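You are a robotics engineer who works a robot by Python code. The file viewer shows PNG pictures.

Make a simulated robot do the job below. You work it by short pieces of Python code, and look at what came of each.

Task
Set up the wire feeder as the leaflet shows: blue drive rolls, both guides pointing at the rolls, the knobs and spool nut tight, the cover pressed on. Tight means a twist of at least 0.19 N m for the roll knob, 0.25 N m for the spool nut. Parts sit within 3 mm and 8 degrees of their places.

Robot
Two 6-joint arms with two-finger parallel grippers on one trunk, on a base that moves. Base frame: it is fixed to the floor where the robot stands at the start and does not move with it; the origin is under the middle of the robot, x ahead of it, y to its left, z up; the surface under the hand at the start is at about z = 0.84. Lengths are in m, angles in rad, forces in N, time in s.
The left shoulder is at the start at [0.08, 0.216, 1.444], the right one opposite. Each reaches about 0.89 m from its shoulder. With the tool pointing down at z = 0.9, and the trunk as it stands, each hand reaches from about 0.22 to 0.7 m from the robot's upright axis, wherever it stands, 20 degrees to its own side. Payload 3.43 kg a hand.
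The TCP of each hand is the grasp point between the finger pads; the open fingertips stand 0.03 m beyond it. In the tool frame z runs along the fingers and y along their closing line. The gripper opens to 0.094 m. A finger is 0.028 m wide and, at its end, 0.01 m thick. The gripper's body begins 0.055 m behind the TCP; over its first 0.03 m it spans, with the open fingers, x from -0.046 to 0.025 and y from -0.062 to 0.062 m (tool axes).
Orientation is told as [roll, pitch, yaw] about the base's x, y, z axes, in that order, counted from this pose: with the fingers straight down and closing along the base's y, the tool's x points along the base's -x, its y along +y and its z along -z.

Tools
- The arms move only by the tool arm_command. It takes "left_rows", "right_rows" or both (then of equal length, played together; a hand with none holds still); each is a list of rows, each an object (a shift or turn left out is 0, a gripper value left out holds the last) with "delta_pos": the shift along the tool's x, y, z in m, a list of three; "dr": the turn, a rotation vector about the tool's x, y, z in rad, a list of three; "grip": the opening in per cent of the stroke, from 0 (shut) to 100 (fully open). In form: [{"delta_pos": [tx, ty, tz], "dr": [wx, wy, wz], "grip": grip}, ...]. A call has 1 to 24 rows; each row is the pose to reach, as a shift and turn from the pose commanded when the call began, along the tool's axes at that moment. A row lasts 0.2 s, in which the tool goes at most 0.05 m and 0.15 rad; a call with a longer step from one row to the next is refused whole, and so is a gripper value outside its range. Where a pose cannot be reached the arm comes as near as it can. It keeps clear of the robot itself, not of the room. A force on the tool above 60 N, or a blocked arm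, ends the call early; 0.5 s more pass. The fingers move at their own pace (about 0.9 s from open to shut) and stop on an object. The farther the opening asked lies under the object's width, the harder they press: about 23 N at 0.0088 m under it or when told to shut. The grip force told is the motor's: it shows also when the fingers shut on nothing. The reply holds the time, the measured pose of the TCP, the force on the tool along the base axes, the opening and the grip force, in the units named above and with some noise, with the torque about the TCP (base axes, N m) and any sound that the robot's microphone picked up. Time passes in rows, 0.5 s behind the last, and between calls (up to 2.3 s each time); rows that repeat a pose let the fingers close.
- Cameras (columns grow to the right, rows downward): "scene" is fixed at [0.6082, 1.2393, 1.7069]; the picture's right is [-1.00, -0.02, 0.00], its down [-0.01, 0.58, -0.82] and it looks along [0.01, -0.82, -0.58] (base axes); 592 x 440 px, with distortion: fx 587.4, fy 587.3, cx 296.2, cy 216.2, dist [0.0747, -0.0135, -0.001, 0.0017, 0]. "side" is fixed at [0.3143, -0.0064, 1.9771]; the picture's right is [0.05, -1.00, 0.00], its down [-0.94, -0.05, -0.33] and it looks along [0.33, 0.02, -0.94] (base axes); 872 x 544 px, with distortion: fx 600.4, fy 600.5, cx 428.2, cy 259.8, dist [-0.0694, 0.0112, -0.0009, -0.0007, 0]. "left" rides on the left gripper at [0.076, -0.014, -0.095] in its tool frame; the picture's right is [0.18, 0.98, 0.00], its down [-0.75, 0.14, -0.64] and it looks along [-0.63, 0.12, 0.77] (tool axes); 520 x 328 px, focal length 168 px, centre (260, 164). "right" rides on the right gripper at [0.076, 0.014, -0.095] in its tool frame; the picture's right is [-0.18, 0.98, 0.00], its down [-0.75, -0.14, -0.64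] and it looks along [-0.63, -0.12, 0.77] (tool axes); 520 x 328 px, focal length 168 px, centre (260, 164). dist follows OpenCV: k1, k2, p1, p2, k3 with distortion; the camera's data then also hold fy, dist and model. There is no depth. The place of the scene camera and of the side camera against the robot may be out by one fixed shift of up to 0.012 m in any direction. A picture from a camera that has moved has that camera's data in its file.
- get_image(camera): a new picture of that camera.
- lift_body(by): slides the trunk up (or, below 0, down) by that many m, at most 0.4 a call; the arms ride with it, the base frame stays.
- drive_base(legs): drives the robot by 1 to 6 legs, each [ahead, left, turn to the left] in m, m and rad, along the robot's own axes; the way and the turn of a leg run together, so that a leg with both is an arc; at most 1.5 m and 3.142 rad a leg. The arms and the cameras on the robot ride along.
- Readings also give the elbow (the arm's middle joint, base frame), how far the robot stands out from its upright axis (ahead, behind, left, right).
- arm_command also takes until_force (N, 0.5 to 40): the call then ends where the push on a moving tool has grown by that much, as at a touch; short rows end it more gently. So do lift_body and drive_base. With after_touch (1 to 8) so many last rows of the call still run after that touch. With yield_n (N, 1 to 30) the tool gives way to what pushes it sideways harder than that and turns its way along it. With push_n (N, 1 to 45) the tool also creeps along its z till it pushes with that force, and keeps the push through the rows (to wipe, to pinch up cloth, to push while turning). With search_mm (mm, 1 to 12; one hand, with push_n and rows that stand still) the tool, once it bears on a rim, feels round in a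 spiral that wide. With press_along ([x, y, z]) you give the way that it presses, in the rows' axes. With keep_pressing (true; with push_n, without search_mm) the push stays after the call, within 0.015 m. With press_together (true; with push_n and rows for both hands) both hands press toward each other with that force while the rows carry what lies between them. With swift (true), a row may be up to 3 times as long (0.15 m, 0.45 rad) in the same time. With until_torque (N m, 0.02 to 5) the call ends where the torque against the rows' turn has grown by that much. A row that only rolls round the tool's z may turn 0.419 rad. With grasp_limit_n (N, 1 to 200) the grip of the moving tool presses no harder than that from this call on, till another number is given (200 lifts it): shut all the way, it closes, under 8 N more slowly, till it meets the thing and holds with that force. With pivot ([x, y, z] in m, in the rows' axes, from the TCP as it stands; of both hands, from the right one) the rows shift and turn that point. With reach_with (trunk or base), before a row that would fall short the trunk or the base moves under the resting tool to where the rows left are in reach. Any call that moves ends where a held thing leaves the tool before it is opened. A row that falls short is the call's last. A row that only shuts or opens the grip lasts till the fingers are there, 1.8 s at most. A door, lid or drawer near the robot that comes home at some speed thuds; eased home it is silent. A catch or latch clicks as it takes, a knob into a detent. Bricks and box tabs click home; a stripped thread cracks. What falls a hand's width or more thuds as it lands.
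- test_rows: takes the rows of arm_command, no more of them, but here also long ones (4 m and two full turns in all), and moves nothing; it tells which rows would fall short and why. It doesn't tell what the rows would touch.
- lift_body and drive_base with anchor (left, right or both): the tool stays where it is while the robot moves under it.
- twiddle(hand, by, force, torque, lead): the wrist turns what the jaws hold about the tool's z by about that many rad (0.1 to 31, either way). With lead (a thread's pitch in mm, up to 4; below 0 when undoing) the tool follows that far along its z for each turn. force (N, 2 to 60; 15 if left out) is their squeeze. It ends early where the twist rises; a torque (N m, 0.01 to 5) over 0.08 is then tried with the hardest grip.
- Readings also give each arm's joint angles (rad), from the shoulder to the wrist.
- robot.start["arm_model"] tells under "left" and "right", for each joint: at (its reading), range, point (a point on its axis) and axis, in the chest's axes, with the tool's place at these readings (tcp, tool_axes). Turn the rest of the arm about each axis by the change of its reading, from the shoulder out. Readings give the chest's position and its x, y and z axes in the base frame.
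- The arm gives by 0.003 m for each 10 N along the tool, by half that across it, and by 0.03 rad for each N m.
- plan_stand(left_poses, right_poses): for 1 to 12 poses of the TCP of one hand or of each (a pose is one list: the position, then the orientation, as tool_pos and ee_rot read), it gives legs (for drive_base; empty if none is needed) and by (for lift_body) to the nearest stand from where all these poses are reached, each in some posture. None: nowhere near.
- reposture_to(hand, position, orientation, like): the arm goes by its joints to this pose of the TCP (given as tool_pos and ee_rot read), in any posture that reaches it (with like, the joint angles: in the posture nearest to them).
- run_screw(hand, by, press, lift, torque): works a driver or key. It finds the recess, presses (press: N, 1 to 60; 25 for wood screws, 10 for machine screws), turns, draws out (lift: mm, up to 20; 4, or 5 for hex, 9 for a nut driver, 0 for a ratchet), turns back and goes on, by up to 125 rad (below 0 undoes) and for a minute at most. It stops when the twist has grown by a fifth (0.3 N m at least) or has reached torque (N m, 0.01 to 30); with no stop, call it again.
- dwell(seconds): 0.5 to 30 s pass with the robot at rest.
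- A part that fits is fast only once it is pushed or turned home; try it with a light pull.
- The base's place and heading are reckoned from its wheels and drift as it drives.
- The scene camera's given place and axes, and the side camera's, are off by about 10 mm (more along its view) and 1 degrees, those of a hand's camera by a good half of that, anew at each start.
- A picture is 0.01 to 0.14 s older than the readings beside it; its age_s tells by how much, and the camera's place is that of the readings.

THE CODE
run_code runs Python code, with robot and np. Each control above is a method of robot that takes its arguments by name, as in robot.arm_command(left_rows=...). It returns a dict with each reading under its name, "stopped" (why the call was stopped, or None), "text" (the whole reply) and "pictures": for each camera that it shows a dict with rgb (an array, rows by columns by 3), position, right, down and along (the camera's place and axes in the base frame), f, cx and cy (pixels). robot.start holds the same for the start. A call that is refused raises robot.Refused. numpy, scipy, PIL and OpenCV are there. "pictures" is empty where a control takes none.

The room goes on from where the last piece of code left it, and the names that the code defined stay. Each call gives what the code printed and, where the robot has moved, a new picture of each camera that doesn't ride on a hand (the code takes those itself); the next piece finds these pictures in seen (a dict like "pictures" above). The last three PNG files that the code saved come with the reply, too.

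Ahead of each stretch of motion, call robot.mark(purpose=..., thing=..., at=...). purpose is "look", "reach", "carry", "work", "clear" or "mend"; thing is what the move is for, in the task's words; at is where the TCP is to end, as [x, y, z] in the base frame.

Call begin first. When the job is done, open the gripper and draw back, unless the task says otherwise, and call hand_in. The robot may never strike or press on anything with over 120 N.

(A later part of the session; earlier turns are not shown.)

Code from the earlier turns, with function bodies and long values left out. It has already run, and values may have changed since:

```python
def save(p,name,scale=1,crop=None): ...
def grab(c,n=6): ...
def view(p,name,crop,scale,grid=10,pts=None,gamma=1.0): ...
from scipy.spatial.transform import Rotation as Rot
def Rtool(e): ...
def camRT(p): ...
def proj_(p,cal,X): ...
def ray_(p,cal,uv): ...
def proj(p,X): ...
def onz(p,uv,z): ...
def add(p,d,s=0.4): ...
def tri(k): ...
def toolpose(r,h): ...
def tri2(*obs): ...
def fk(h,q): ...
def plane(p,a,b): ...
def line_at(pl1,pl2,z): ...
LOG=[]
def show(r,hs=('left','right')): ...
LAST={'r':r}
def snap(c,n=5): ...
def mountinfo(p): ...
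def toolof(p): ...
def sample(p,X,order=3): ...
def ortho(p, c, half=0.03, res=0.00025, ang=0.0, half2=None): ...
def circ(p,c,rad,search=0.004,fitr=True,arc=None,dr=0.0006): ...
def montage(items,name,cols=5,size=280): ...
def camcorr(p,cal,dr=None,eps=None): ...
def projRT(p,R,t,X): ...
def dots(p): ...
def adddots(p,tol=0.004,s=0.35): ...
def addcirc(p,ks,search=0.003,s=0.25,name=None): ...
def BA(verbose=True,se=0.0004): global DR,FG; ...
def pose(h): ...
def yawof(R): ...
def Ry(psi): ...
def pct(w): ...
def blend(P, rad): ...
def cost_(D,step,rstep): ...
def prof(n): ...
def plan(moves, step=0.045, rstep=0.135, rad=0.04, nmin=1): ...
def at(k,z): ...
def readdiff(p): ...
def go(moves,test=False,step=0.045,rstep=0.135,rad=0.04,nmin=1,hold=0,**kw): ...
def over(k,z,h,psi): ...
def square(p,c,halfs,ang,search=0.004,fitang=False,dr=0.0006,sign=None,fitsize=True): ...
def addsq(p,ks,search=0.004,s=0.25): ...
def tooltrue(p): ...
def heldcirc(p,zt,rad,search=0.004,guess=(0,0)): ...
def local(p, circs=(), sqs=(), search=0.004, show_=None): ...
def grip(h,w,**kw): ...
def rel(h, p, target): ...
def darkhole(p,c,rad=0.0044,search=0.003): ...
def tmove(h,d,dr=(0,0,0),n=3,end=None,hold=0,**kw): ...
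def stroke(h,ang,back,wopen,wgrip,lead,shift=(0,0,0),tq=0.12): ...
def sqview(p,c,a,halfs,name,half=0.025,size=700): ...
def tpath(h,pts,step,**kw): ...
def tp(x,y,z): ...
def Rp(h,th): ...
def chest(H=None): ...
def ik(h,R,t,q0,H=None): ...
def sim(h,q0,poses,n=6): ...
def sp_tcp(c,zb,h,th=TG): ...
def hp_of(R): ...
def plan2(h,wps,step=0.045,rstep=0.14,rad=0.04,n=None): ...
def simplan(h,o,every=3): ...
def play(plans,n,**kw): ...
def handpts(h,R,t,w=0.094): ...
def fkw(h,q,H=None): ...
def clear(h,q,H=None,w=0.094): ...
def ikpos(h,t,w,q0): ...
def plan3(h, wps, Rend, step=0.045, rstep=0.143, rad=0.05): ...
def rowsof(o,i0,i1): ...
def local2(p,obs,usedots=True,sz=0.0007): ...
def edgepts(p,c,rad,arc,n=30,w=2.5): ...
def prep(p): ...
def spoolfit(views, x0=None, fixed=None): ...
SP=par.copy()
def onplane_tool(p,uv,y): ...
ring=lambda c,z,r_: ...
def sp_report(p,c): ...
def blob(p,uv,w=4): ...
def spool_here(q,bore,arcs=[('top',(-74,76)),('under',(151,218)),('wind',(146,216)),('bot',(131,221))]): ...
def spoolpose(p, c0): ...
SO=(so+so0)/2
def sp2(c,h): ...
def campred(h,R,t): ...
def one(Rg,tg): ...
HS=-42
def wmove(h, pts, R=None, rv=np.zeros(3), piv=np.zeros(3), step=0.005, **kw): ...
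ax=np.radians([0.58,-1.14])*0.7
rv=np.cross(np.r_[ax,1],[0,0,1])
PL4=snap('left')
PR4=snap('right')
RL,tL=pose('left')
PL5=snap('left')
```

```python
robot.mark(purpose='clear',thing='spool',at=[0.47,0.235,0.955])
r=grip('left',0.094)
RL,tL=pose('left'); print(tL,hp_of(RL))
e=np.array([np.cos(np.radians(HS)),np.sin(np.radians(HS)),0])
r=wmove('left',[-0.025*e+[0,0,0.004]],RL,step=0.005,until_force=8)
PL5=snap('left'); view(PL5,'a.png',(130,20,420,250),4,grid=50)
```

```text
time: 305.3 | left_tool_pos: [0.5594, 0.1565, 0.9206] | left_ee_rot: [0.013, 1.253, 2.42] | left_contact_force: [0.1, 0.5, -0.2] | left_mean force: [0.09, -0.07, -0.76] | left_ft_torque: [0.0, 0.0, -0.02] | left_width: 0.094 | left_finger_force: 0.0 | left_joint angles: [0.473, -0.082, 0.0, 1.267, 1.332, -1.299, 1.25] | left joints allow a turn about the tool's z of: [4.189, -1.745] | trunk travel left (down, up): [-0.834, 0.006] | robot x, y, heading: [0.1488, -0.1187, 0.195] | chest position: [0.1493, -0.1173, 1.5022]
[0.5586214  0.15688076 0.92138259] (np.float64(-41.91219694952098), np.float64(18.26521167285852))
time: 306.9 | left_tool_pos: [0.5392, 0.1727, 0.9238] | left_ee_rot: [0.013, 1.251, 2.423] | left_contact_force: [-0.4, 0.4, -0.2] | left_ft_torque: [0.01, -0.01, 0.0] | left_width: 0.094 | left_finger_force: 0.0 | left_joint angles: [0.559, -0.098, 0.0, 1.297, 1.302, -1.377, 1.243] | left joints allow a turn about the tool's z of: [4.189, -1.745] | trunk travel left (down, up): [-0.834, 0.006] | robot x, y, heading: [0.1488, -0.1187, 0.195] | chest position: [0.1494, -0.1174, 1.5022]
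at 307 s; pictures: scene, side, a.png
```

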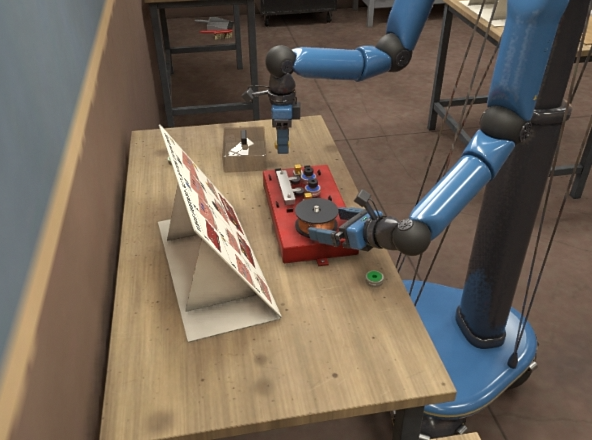

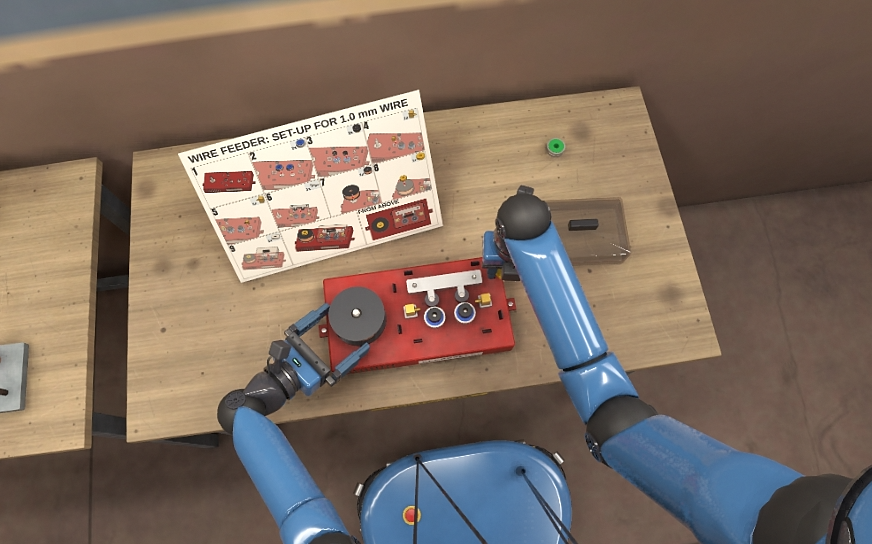

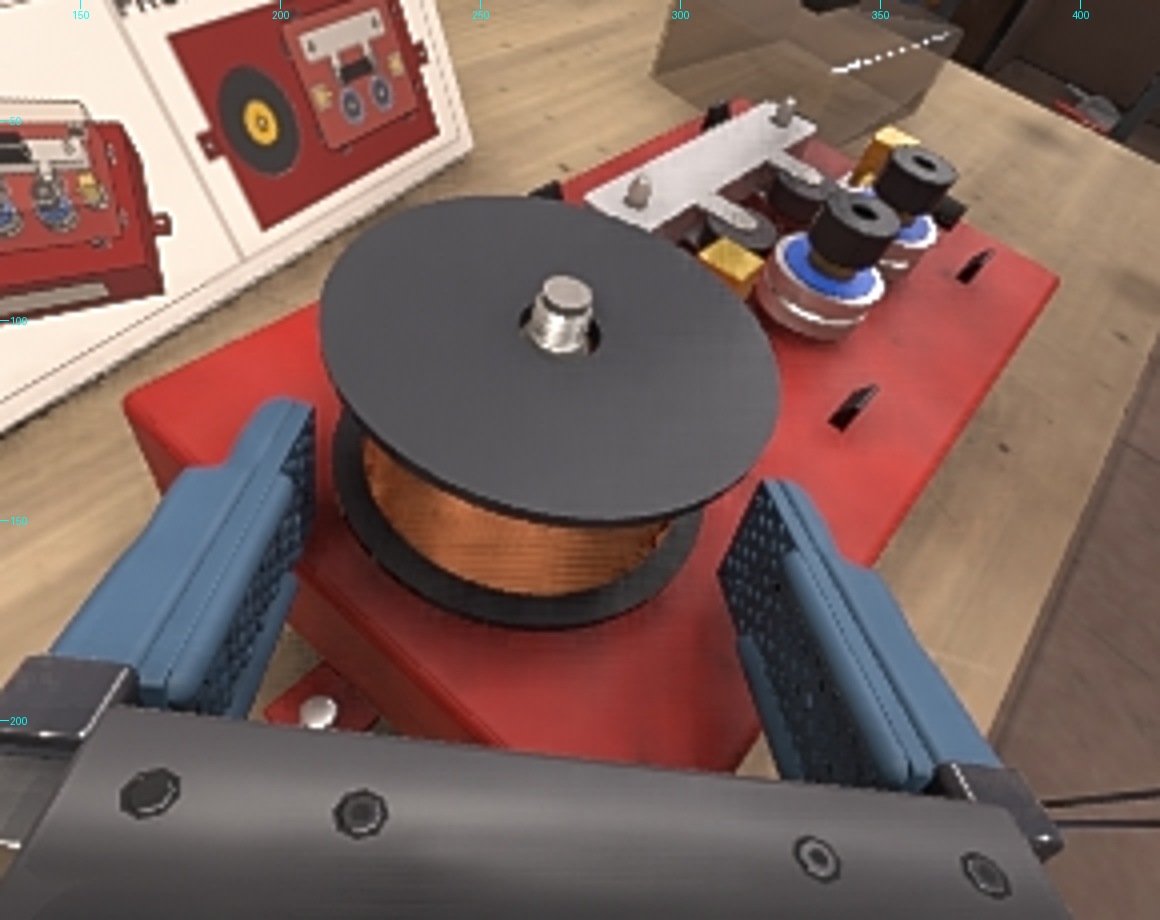

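```python
RL,tL=pose('left'); hL,pL_=hp_of(RL)
RR,tR=pose('right'); print(tR,np.degrees(yawof(RR)))
NO=np.array([0.00008,-0.00043,0.0]); YN=np.radians(208)
tgt=at('spT',0.988)-Ry(YN)@NO+np.array([0.0003,-0.002,0])
oR,n=plan({'right':dict(wp=[(np.array([0.615,0.04,0.995]),np.radians(196)),(tgt,YN)],raw=False,rad=0.08)},step=0.04); oR=oR['right']
oL,n2=plan2('left',[(tL-0.09*e+[0,0,0.012],hL,pL_)],n=max(n-3,1),step=0.04); print(n,n2)
rowsL=rowsof(oL,0,n2); rowsL+= [rowsL[-1]]*(n-n2); rowsR=rowsof(oR,0,n)
tr=robot.test_rows(left_rows=rowsL,right_rows=rowsR); print(tr['text'])
for i,x in enumerate(LOG):
    if 'rolled' in x['text'] or 'twist' in x['text'] or 'torque against' in x['text']:
        print(i,x['time'],[ (h,x.get(h+'_tool_pos'),x.get(h+'_joint angles',[0]*7)[6]) for h in('left','right')],[l for l in x['text'].split('\n') if 'rolled' in l or 'twist' in l or 'stopped' in l])
```

```text
[ 0.66526951 -0.12719345  0.98325764] 179.8266587840635
9 6
every row is in reach
14 101.8 [('left', [0.5864, -0.003, 0.944], -2.653), ('right', [1.038, -0.3343, 1.0686], -1.864)] ['fingers rolled: 18.85']
20 219.0 [('left', [0.5972, -0.059, 0.9425], -0.131), ('right', [1.0375, -0.3334, 1.0684], -1.864)] ['fingers rolled: 7.994']
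at 307 s; pictures: scene, side
```

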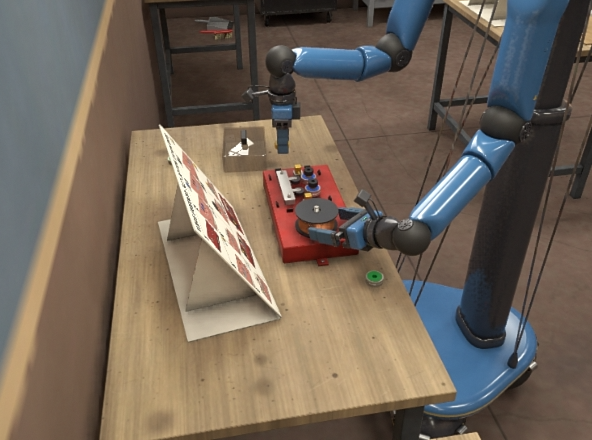

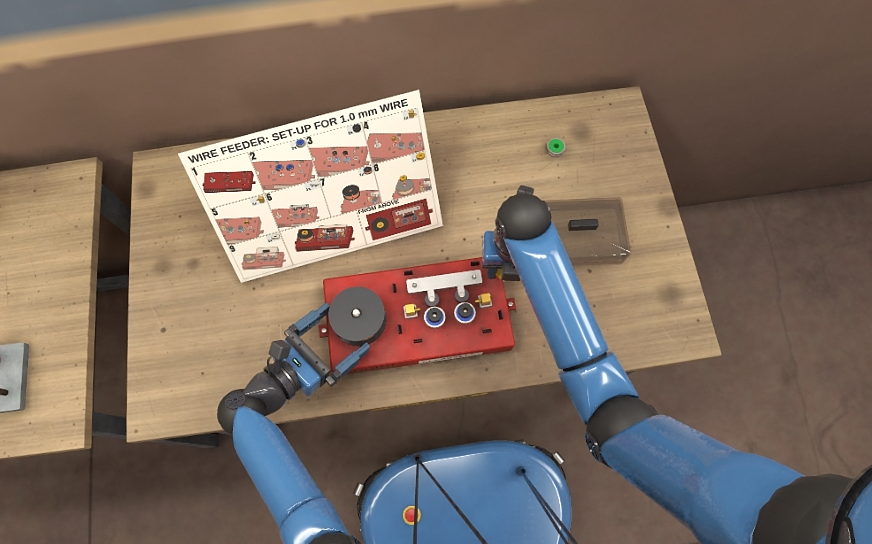

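```python
robot.mark(purpose='carry',thing='spool nut',at=tgt.round(4).tolist())
r=robot.arm_command(left_rows=rowsL,right_rows=rowsR); LAST['r']=r; show(r)
PR6=snap('right',10); PL6=snap('left',10); PC6=snap('scene',10); PS6=snap('side',10)
view(PR6,'a.png',(100,20,420,260),4,grid=20); view(PL6,'b.png',(200,10,360,140),8,grid=20)
print(toolof(PR6)[1])
```

```text
time: 309.7 | left_tool_pos: [0.4724, 0.233, 0.9363] | left_ee_rot: [0.013, 1.25, 2.422] | left_contact_force: [-0.3, 0.3, -0.3] | left_ft_torque: [0.03, -0.01, -0.01] | left_width: 0.094 | left_finger_force: 0.1 | left_joint angles: [0.874, -0.099, 0.0, 1.34, 1.194, -1.672, 1.189] | right_tool_pos: [0.5813, 0.1372, 0.9866] | right_ee_rot: [-0.002, 0.004, -2.655] | right_contact_force: [-0.3, 0.1, -0.8] | right_ft_torque: [-0.02, 0.0, 0.02] | right_width: 0.0386 | right_finger_force: 23.1 | right_joint angles: [-0.773, 0.576, 0.0, 1.026, -0.003, -1.597, -2.665] | left joints allow a turn about the tool's z of: [4.189, -1.745] | right joints allow a turn about the tool's z of: [5.585, -0.349] | trunk travel left (down, up): [-0.834, 0.006] | robot x, y, heading: [0.1488, -0.1187, 0.195] | chest position: [0.1493, -0.117, 1.5022]
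[0.58281257 0.1349249  0.98688882]
at 310 s; pictures: scene, side, a.png, b.png
```

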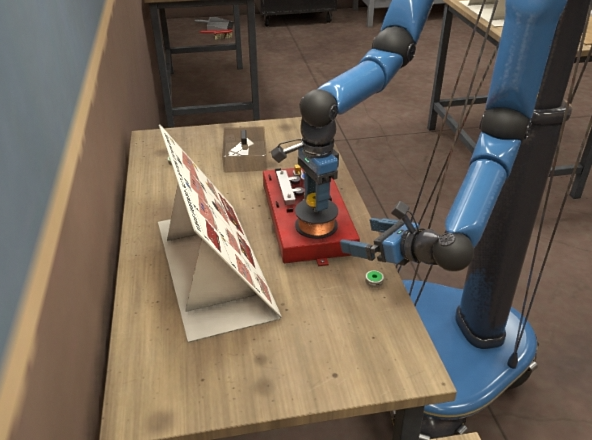

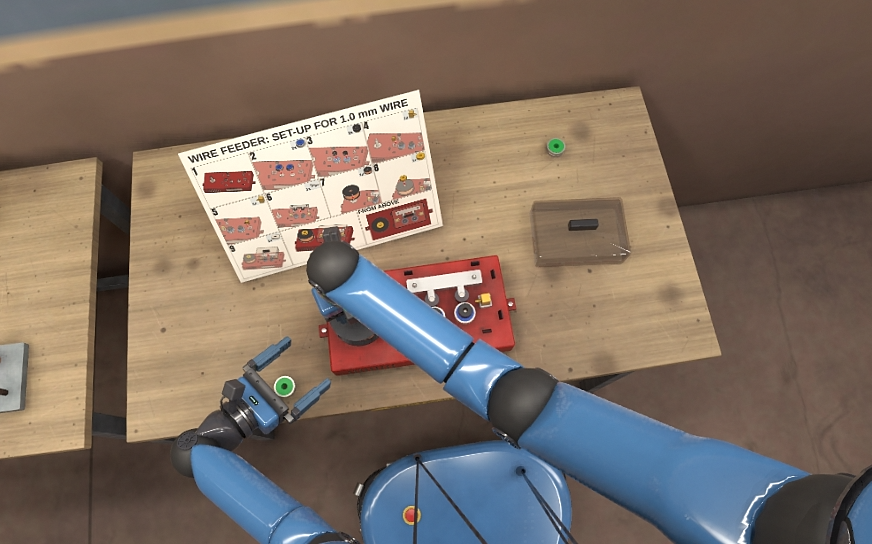

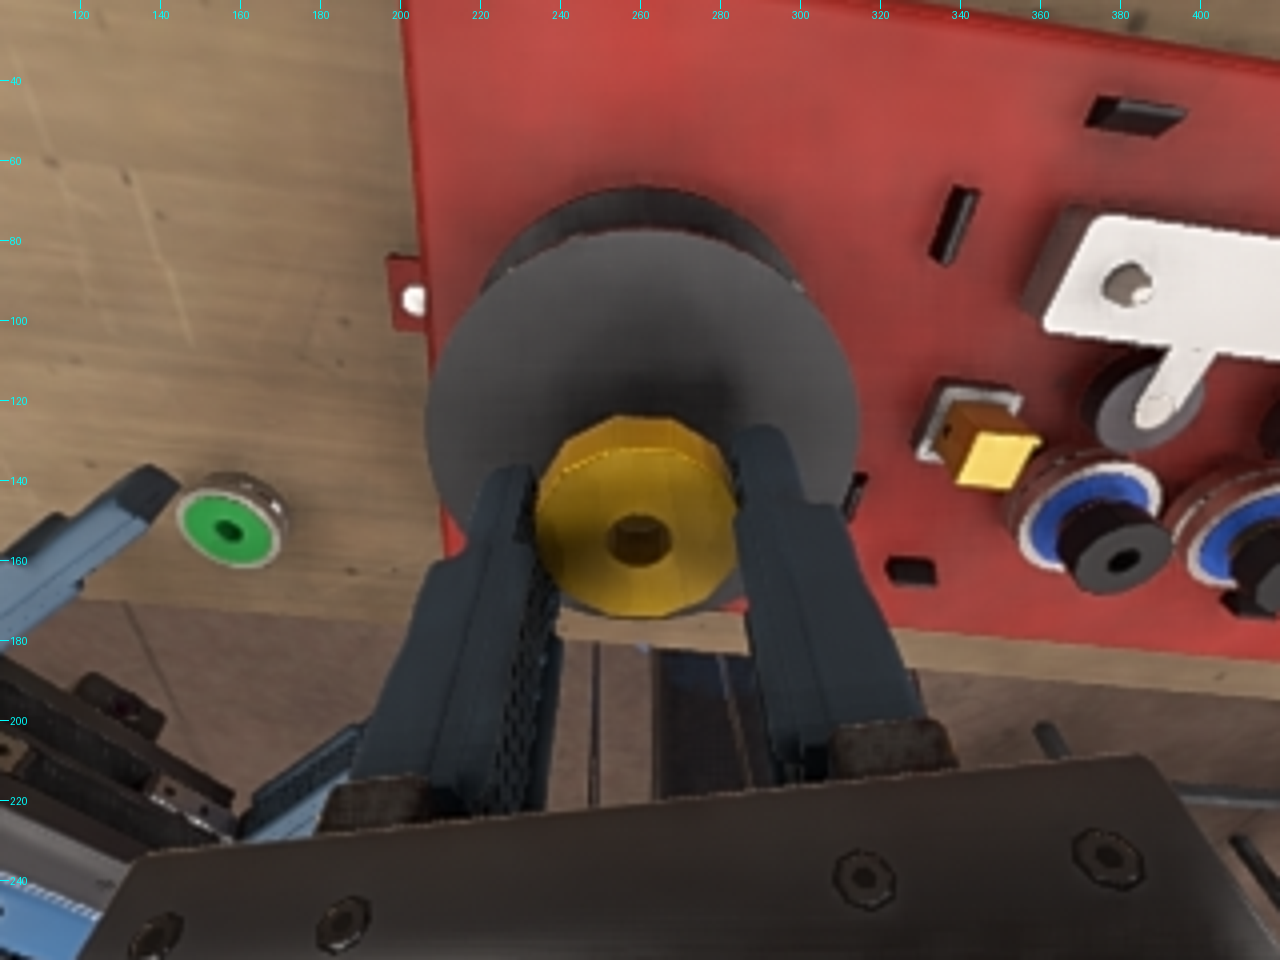

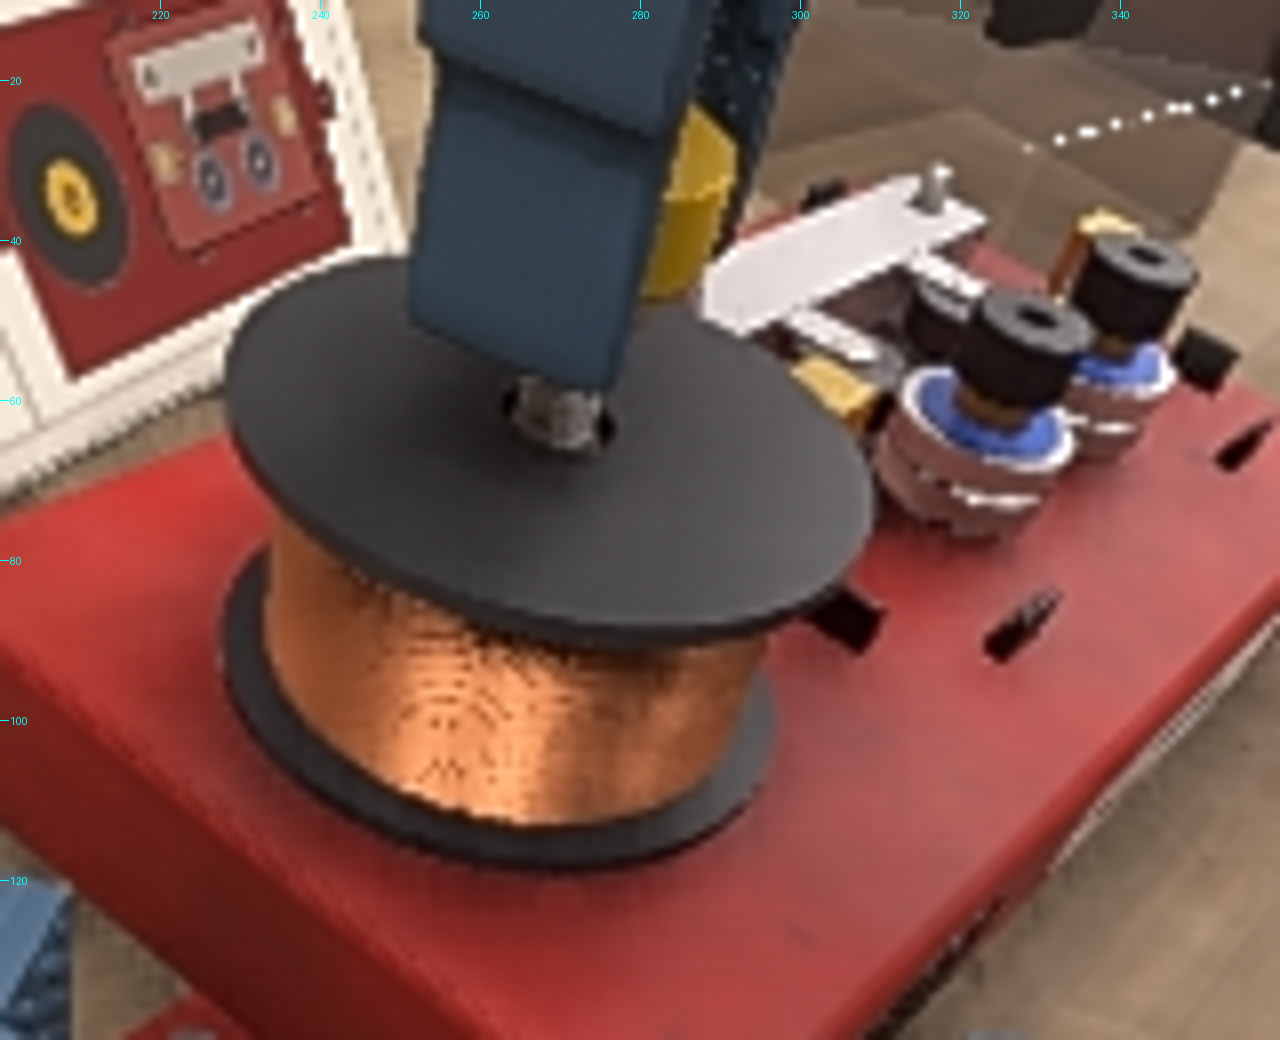

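```python
def gam(p,g=0.6):
    q={k:v for k,v in p.items() if k!='_f'}; q['rgb']=255*(np.asarray(p['rgb'])/255.)**g; return q
# spool against stud, from the earlier left picture
g5=gam(PL5); zs=0.8903+SP[1]
c,rr,s=circ(g5,at('spT',zs),SP[0],0.006); print('left: spool rim',c.round(4),round(rr,4))
c2,rr2,s=circ(g5,c,0.009,0.002); print('left: bore',c2.round(4),round(rr2,4))
c3,rr3,s=circ(g5,at(c,0.9449),0.005,0.004); print('left: stud top',c3.round(4),round(rr3,4))
montage([(g5,c,0.06,rr,'rim'),(g5,c2,0.015,rr2,'bore'),(g5,c3,0.015,rr3,'stud')],'a.png',3,400)
g6=gam(PR6); local(g6,circs=('kL','pLT'),search=0.004,show_='b.png')
R6,t6=tooltrue(g6); print('tcp',t6.round(4),'tilt',np.degrees(R6[:2,2]).round(2))
c,rr,s=circ(g6,at('spT',zs),SP[0],0.006,arc=(28-85,28+85)); print('right: spool rim',c.round(4),round(rr,4))
cb,rb_,s=circ(g6,at('spT',0.8903),SP[0],0.006,arc=(28-50,28+50),fitr=False); print('right: spool bottom rim',cb.round(4),round(rb_,4))
nt=t6+R6@np.array([0.00008,-0.00043,0.0172]); cn,rn,s=circ(g6,nt,0.0062,0.002); print('nut pred',nt.round(4),'meas',cn.round(4),rn)
montage([(g6,c,0.06,rr,'rim'),(g6,cb,0.06,rb_,'bot'),(g6,cn,0.025,rn,'nut')],'c.png',3,400)
```

```text
left: spool rim [0.5833 0.1321 0.9349] 0.051
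left: bore [0.5843 0.1311 0.9349] 0.0088
left: stud top [0.583  0.1334 0.9449] 0.0051
eps [ 0.5  1.7 -0.3] res px {'kL': [-0.5, -0.2], 'pLT': [0.3, 0.1]} read-cam [-1.5  2.3 -0.3]
tcp [0.5834 0.1366 0.9866] tilt [0.23 0.04]
right: spool rim [0.5806 0.1352 0.9349] 0.0503
right: spool bottom rim [0.581  0.1355 0.8903] 0.0499
nut pred [0.5833 0.1371 0.9694] meas [0.583  0.137  0.9694] 0.006270462944573703
at 310 s; pictures: a.png, b.png, c.png
```

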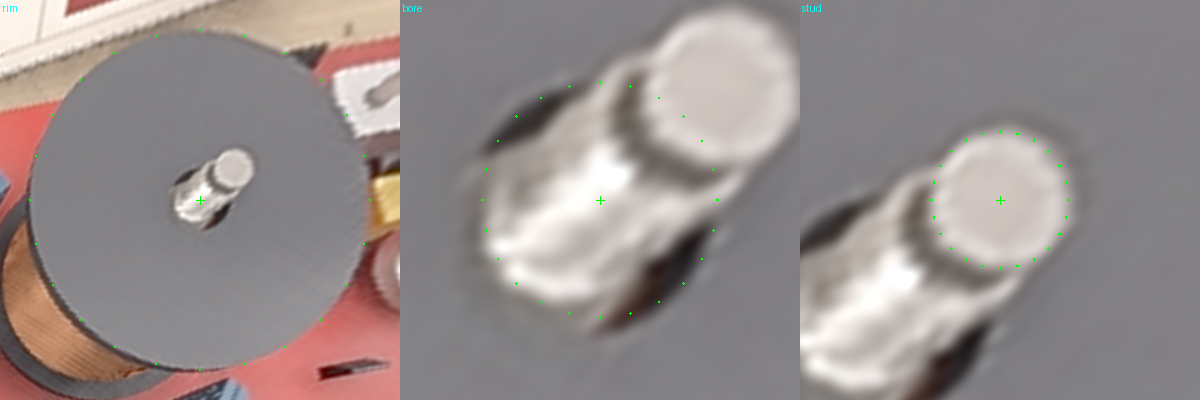

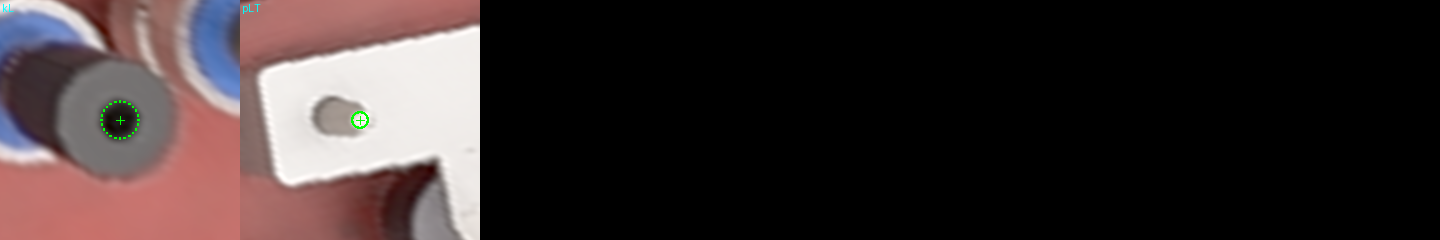

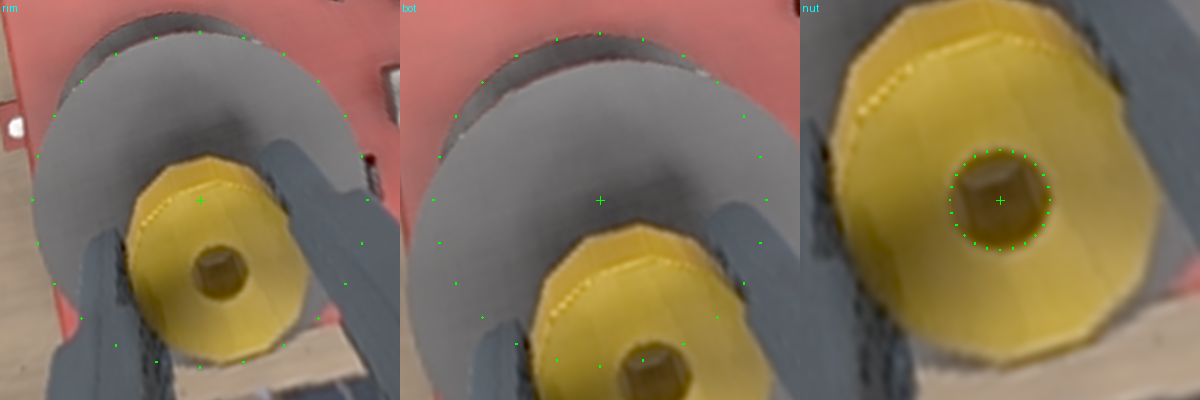

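```python
rv=np.cross(-R6[:,2],[0,0,1]); print(np.degrees(rv))
robot.mark(purpose='carry',thing='spool nut',at=[0.5815,0.1355,0.978])
r=wmove('right',[(-0.0017,-0.0012,-0.002),(-0.0017,-0.0012,-0.014)],R6,rv,np.array([0,0,0.036]),step=[0.0015,0.002],until_force=3)
PR7=snap('right',10); PL7=snap('left',10)
g7=gam(PR7); local(g7,circs=('kL','pLT'),search=0.004)
R7,t7=tooltrue(g7); print('tcp',t7.round(4),'tilt',np.degrees(R7[:2,2]).round(2))
c,rr,s=circ(g7,at('spT',zs),SP[0],0.006,arc=(28-85,28+85)); print('right: spool rim',c.round(4),round(rr,4))
nt=t7+R7@np.array([0.00008,-0.00043,0.0172]); cn,rn,s=circ(g7,nt,0.0062,0.002); print('nut pred',nt.round(4),'meas',cn.round(4),rn)
view(PR7,'a.png',(180,60,340,200),7,grid=20,gamma=0.7); view(PL7,'b.png',(200,10,360,140),7,grid=20,gamma=0.7)
```

```text
[-0.03695372  0.23092577  0.        ]
time: 311.7 | right_tool_pos: [0.5784, 0.135, 0.9767] | right_ee_rot: [-0.008, -0.005, -2.652] | right_contact_force: [0.2, 3.5, -2.2] | right_ft_torque: [-0.11, -0.03, -0.03] | right_width: 0.0386 | right_finger_force: 23.0 | right_joint angles: [-0.771, 0.572, 0.0, 1.005, 0.01, -1.578, -2.669] | right joints allow a turn about the tool's z of: [5.585, -0.349] | trunk travel left (down, up): [-0.834, 0.006] | robot x, y, heading: [0.1488, -0.1187, 0.195] | chest position: [0.15, -0.116, 1.5028] | stopped in row 7 (right hand): the force on the tool changed by as much as was asked; the commanded pose now lies on the row's line, as far along as the tool got
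eps [0.5 0.2 0.3] res px {'kL': [-0.7, 0.1], 'pLT': [0.3, -0.1]} read-cam [-2.1  0.8  0. ]
tcp [0.581  0.1344 0.977 ] tilt [-0.52  0.21]
right: spool rim [0.5813 0.1347 0.9349] 0.0499
nut pred [0.5808 0.1349 0.9598] meas [0.5803 0.1346 0.9598] 0.006215455935315804
at 312 s; pictures: scene, side, a.png, b.png
```

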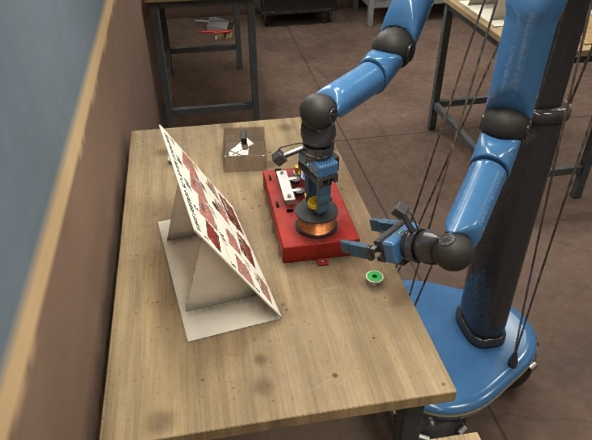

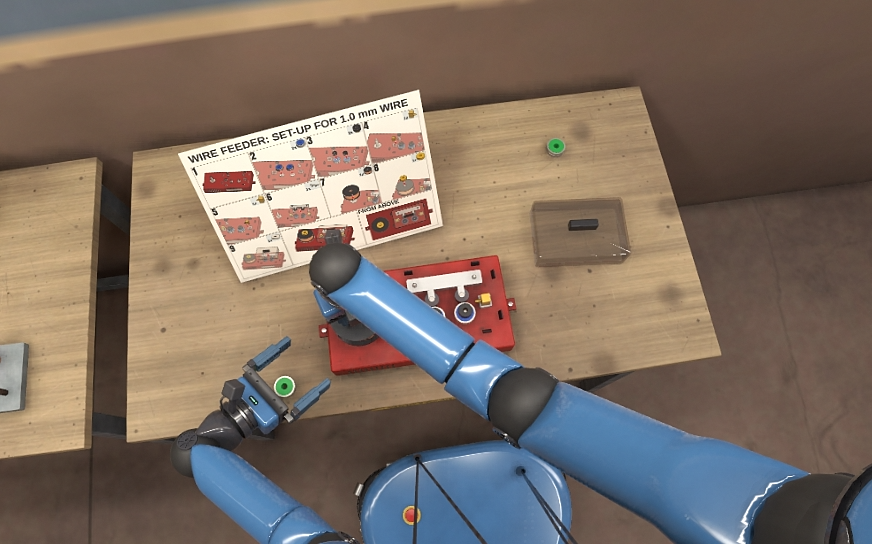

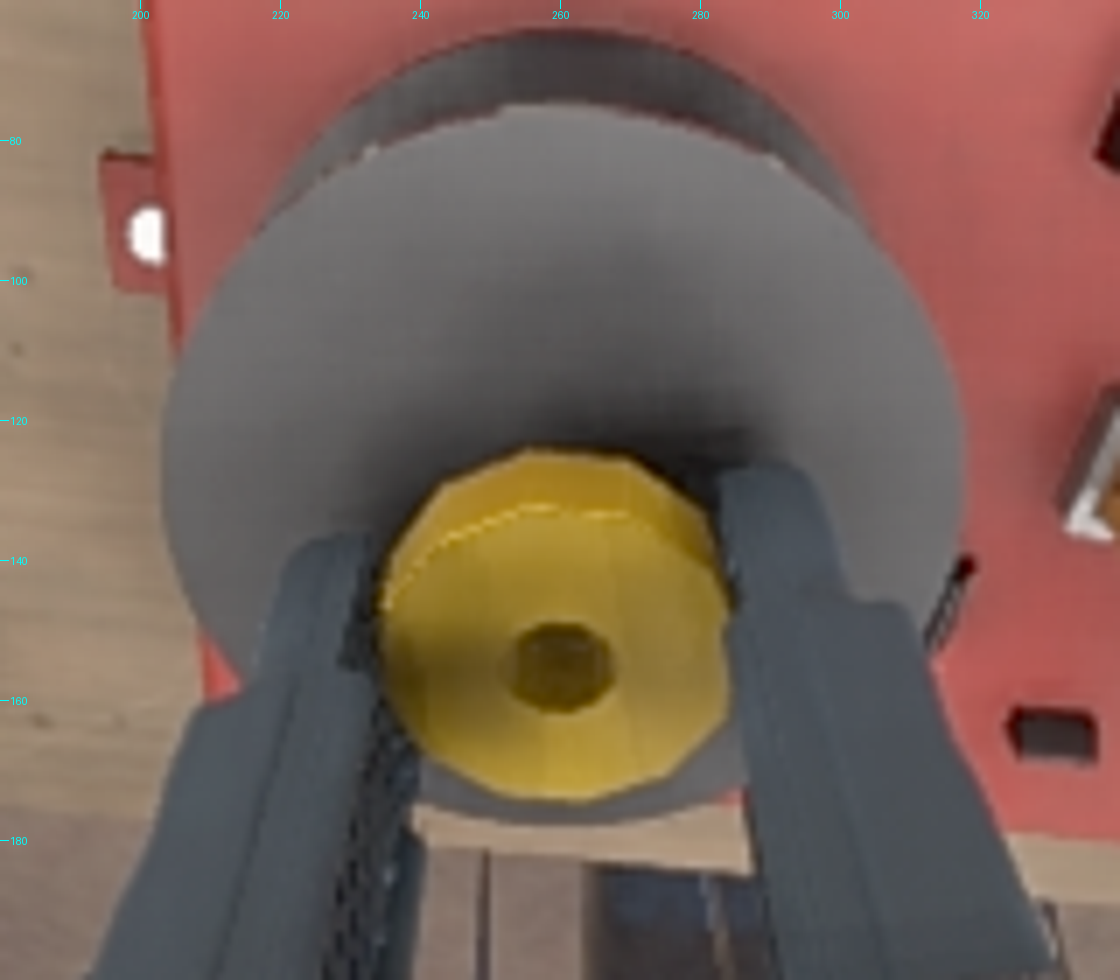

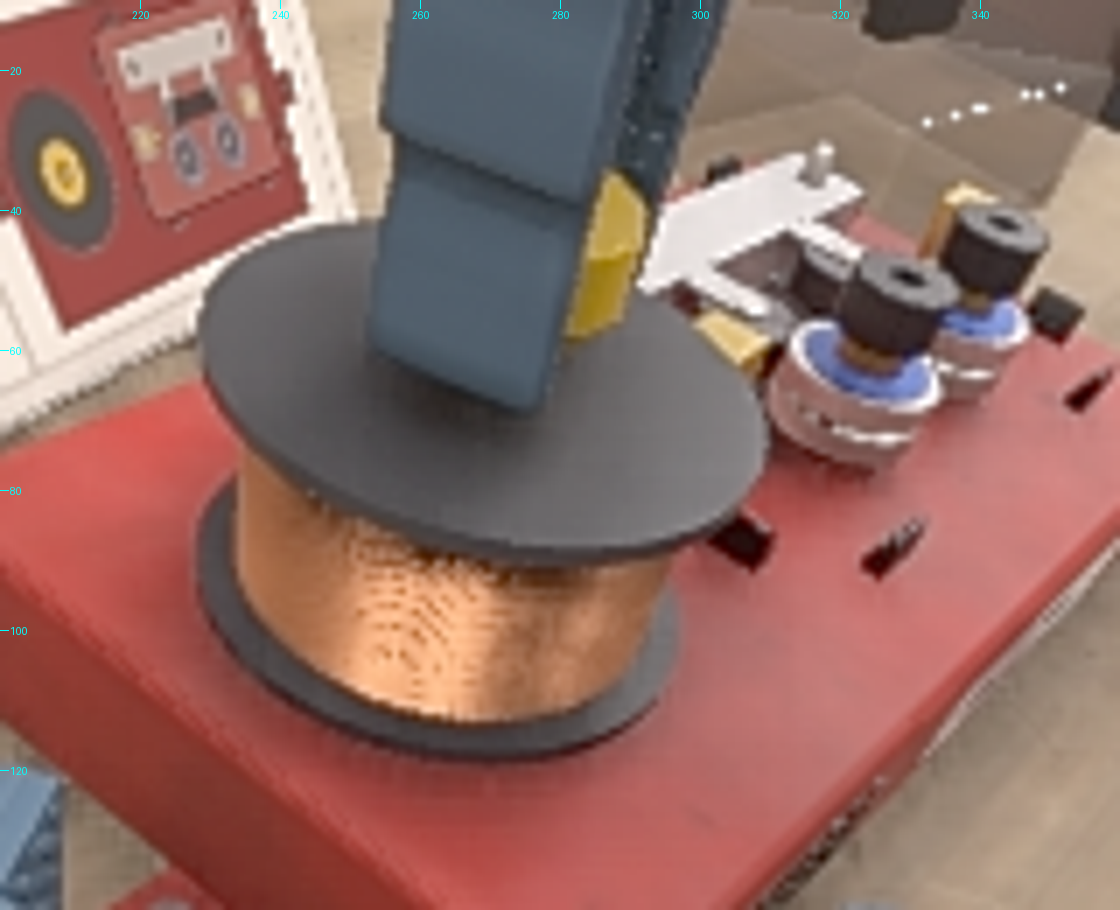

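```python
robot.mark(purpose='work',thing='spool nut',at=[0.5815,0.1358,0.972])
sh=R7.T@np.array([0.0001,0.0008,0]); ang=5.35; n=14
rows=[dict(delta_pos=(sh*min(1,(i+1)/2)).tolist(),dr=[0,0,ang*(i+1)/n]) for i in range(n)]
r=robot.arm_command(right_rows=rows,push_n=3,until_torque=0.2); LAST['r']=r; show(r,('right',))
PR8=snap('right',10); PL8=snap('left',10)
R8,t8=toolof(PR8); print(t8.round(4),np.degrees(R8[:2,2]).round(2))
view(PR8,'a.png',(180,60,340,200),6,grid=20,gamma=0.7); view(PL8,'b.png',(200,10,360,140),7,grid=20,gamma=0.7)
```

```text
time: 315.6 | right_tool_pos: [0.5808, 0.1351, 0.9757] | right_ee_rot: [0.001, -0.001, -1.723] | right_contact_force: [1.4, -0.4, 3.6] | right_ft_torque: [-0.11, 0.0, 0.07] | right_width: 0.0386 | right_finger_force: 23.3 | right_joint angles: [-0.773, 0.578, 0.0, 0.988, -0.002, -1.567, 2.686] | right joints allow a turn about the tool's z of: [0.175, -5.585] | trunk travel left (down, up): [-0.834, 0.006] | robot x, y, heading: [0.1487, -0.1187, 0.195] | chest position: [0.1486, -0.1179, 1.5021]
[0.5822 0.134  0.9756] [ 0.06 -0.12]
at 316 s; pictures: scene, side, a.png, b.png
```

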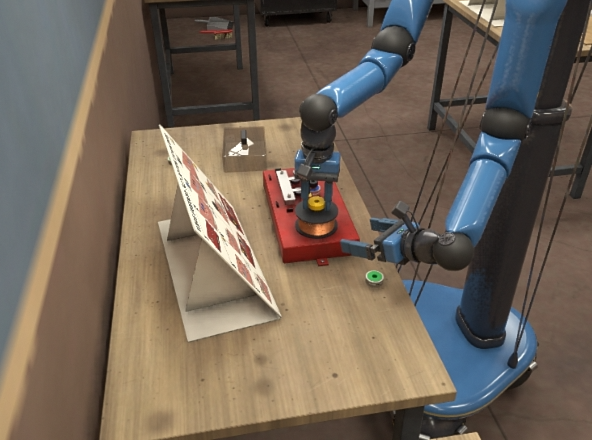

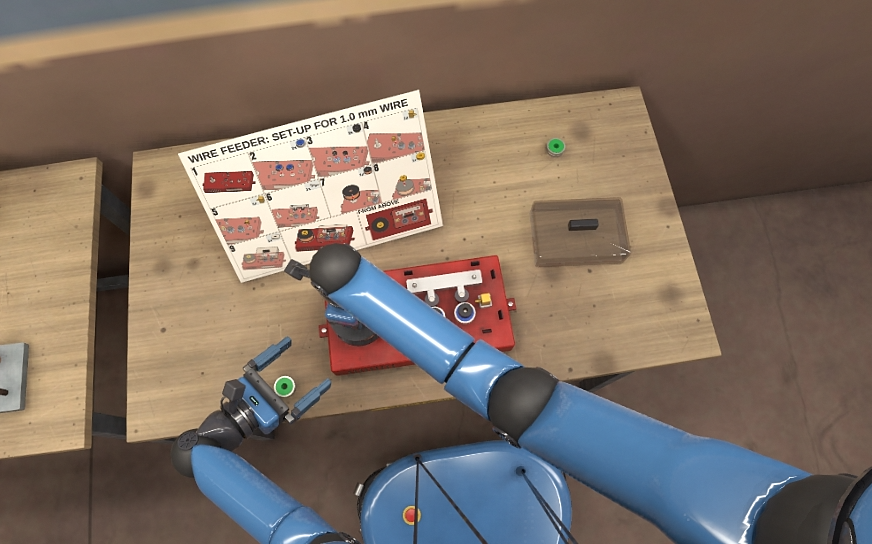

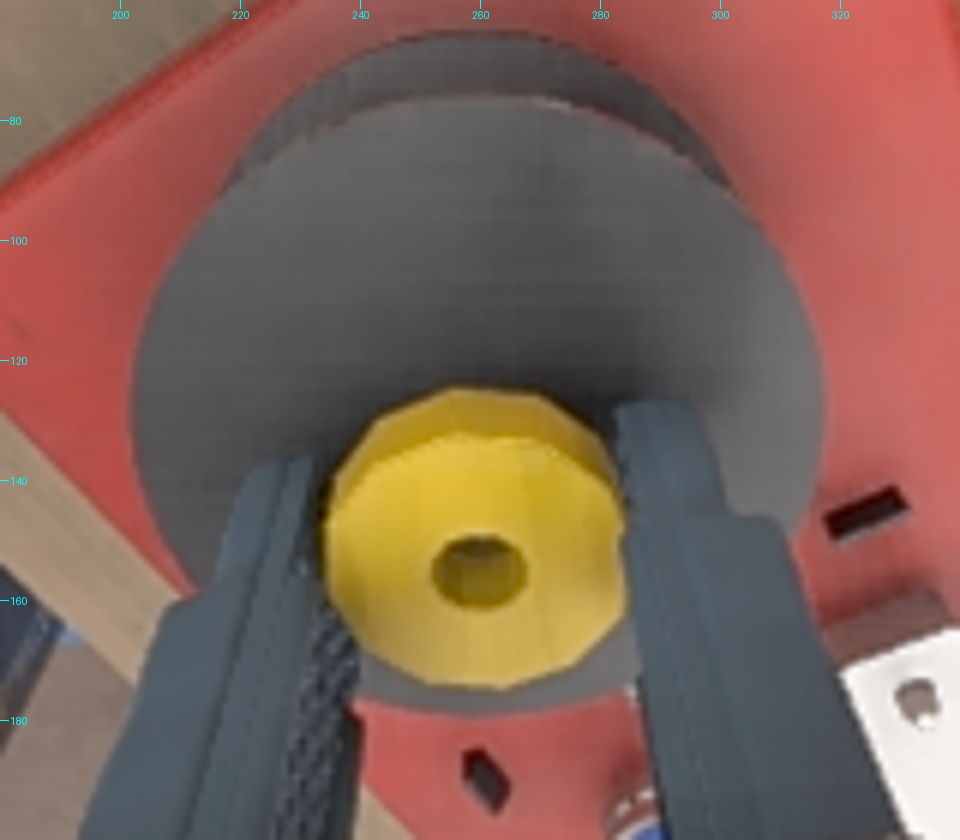

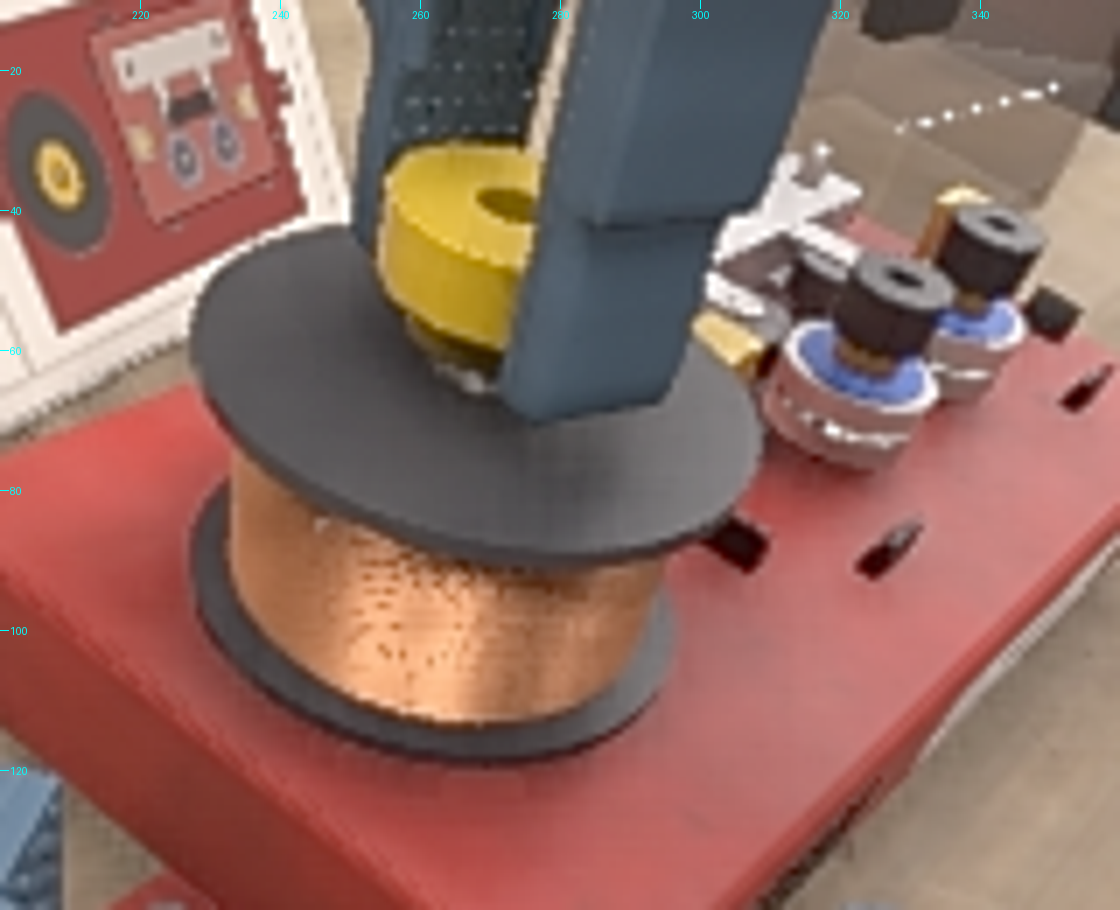

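```python
S30=np.radians(300)
r=stroke('right',S30,S30,0.05,0.035,0.00175,shift=(0,0,-0.0008),tq=0.1)
if not r['stopped']:
    print(pose('right')[1])
    r=stroke('right',S30,S30,0.05,0.035,0.00175,tq=0.1)
PR9=snap('right',10); PL9=snap('left',10)
R9,t9=toolof(PR9); print(t9.round(4),np.degrees(R9[:2,2]).round(2))
view(PR9,'a.png',(180,60,340,200),6,grid=20,gamma=0.7); view(PL9,'b.png',(235,20,315,90),14,grid=20,gamma=0.6)
```

```text
back 319.9 None 0.0392 10.0 [0.0, 1.7, 1.4] -2.553
fwd 323.0 None 0.0392 9.9 [2.6, 0.3, 1.4] [0.01, -0.17, 0.03] [0.5812, 0.1354, 0.9738] 2.688
[0.58180224 0.13377587 0.97452614]
back 327.4 None 0.0391 11.7 [-0.4, 2.7, -0.5] -2.557
fwd 330.5 None 0.0391 11.1 [1.8, 2.1, 1.6] [0.04, -0.03, 0.02] [0.5815, 0.1359, 0.9719] 2.679
[0.583  0.134  0.9716] [0.16 0.17]
at 330 s; pictures: scene, side, a.png, b.png
```

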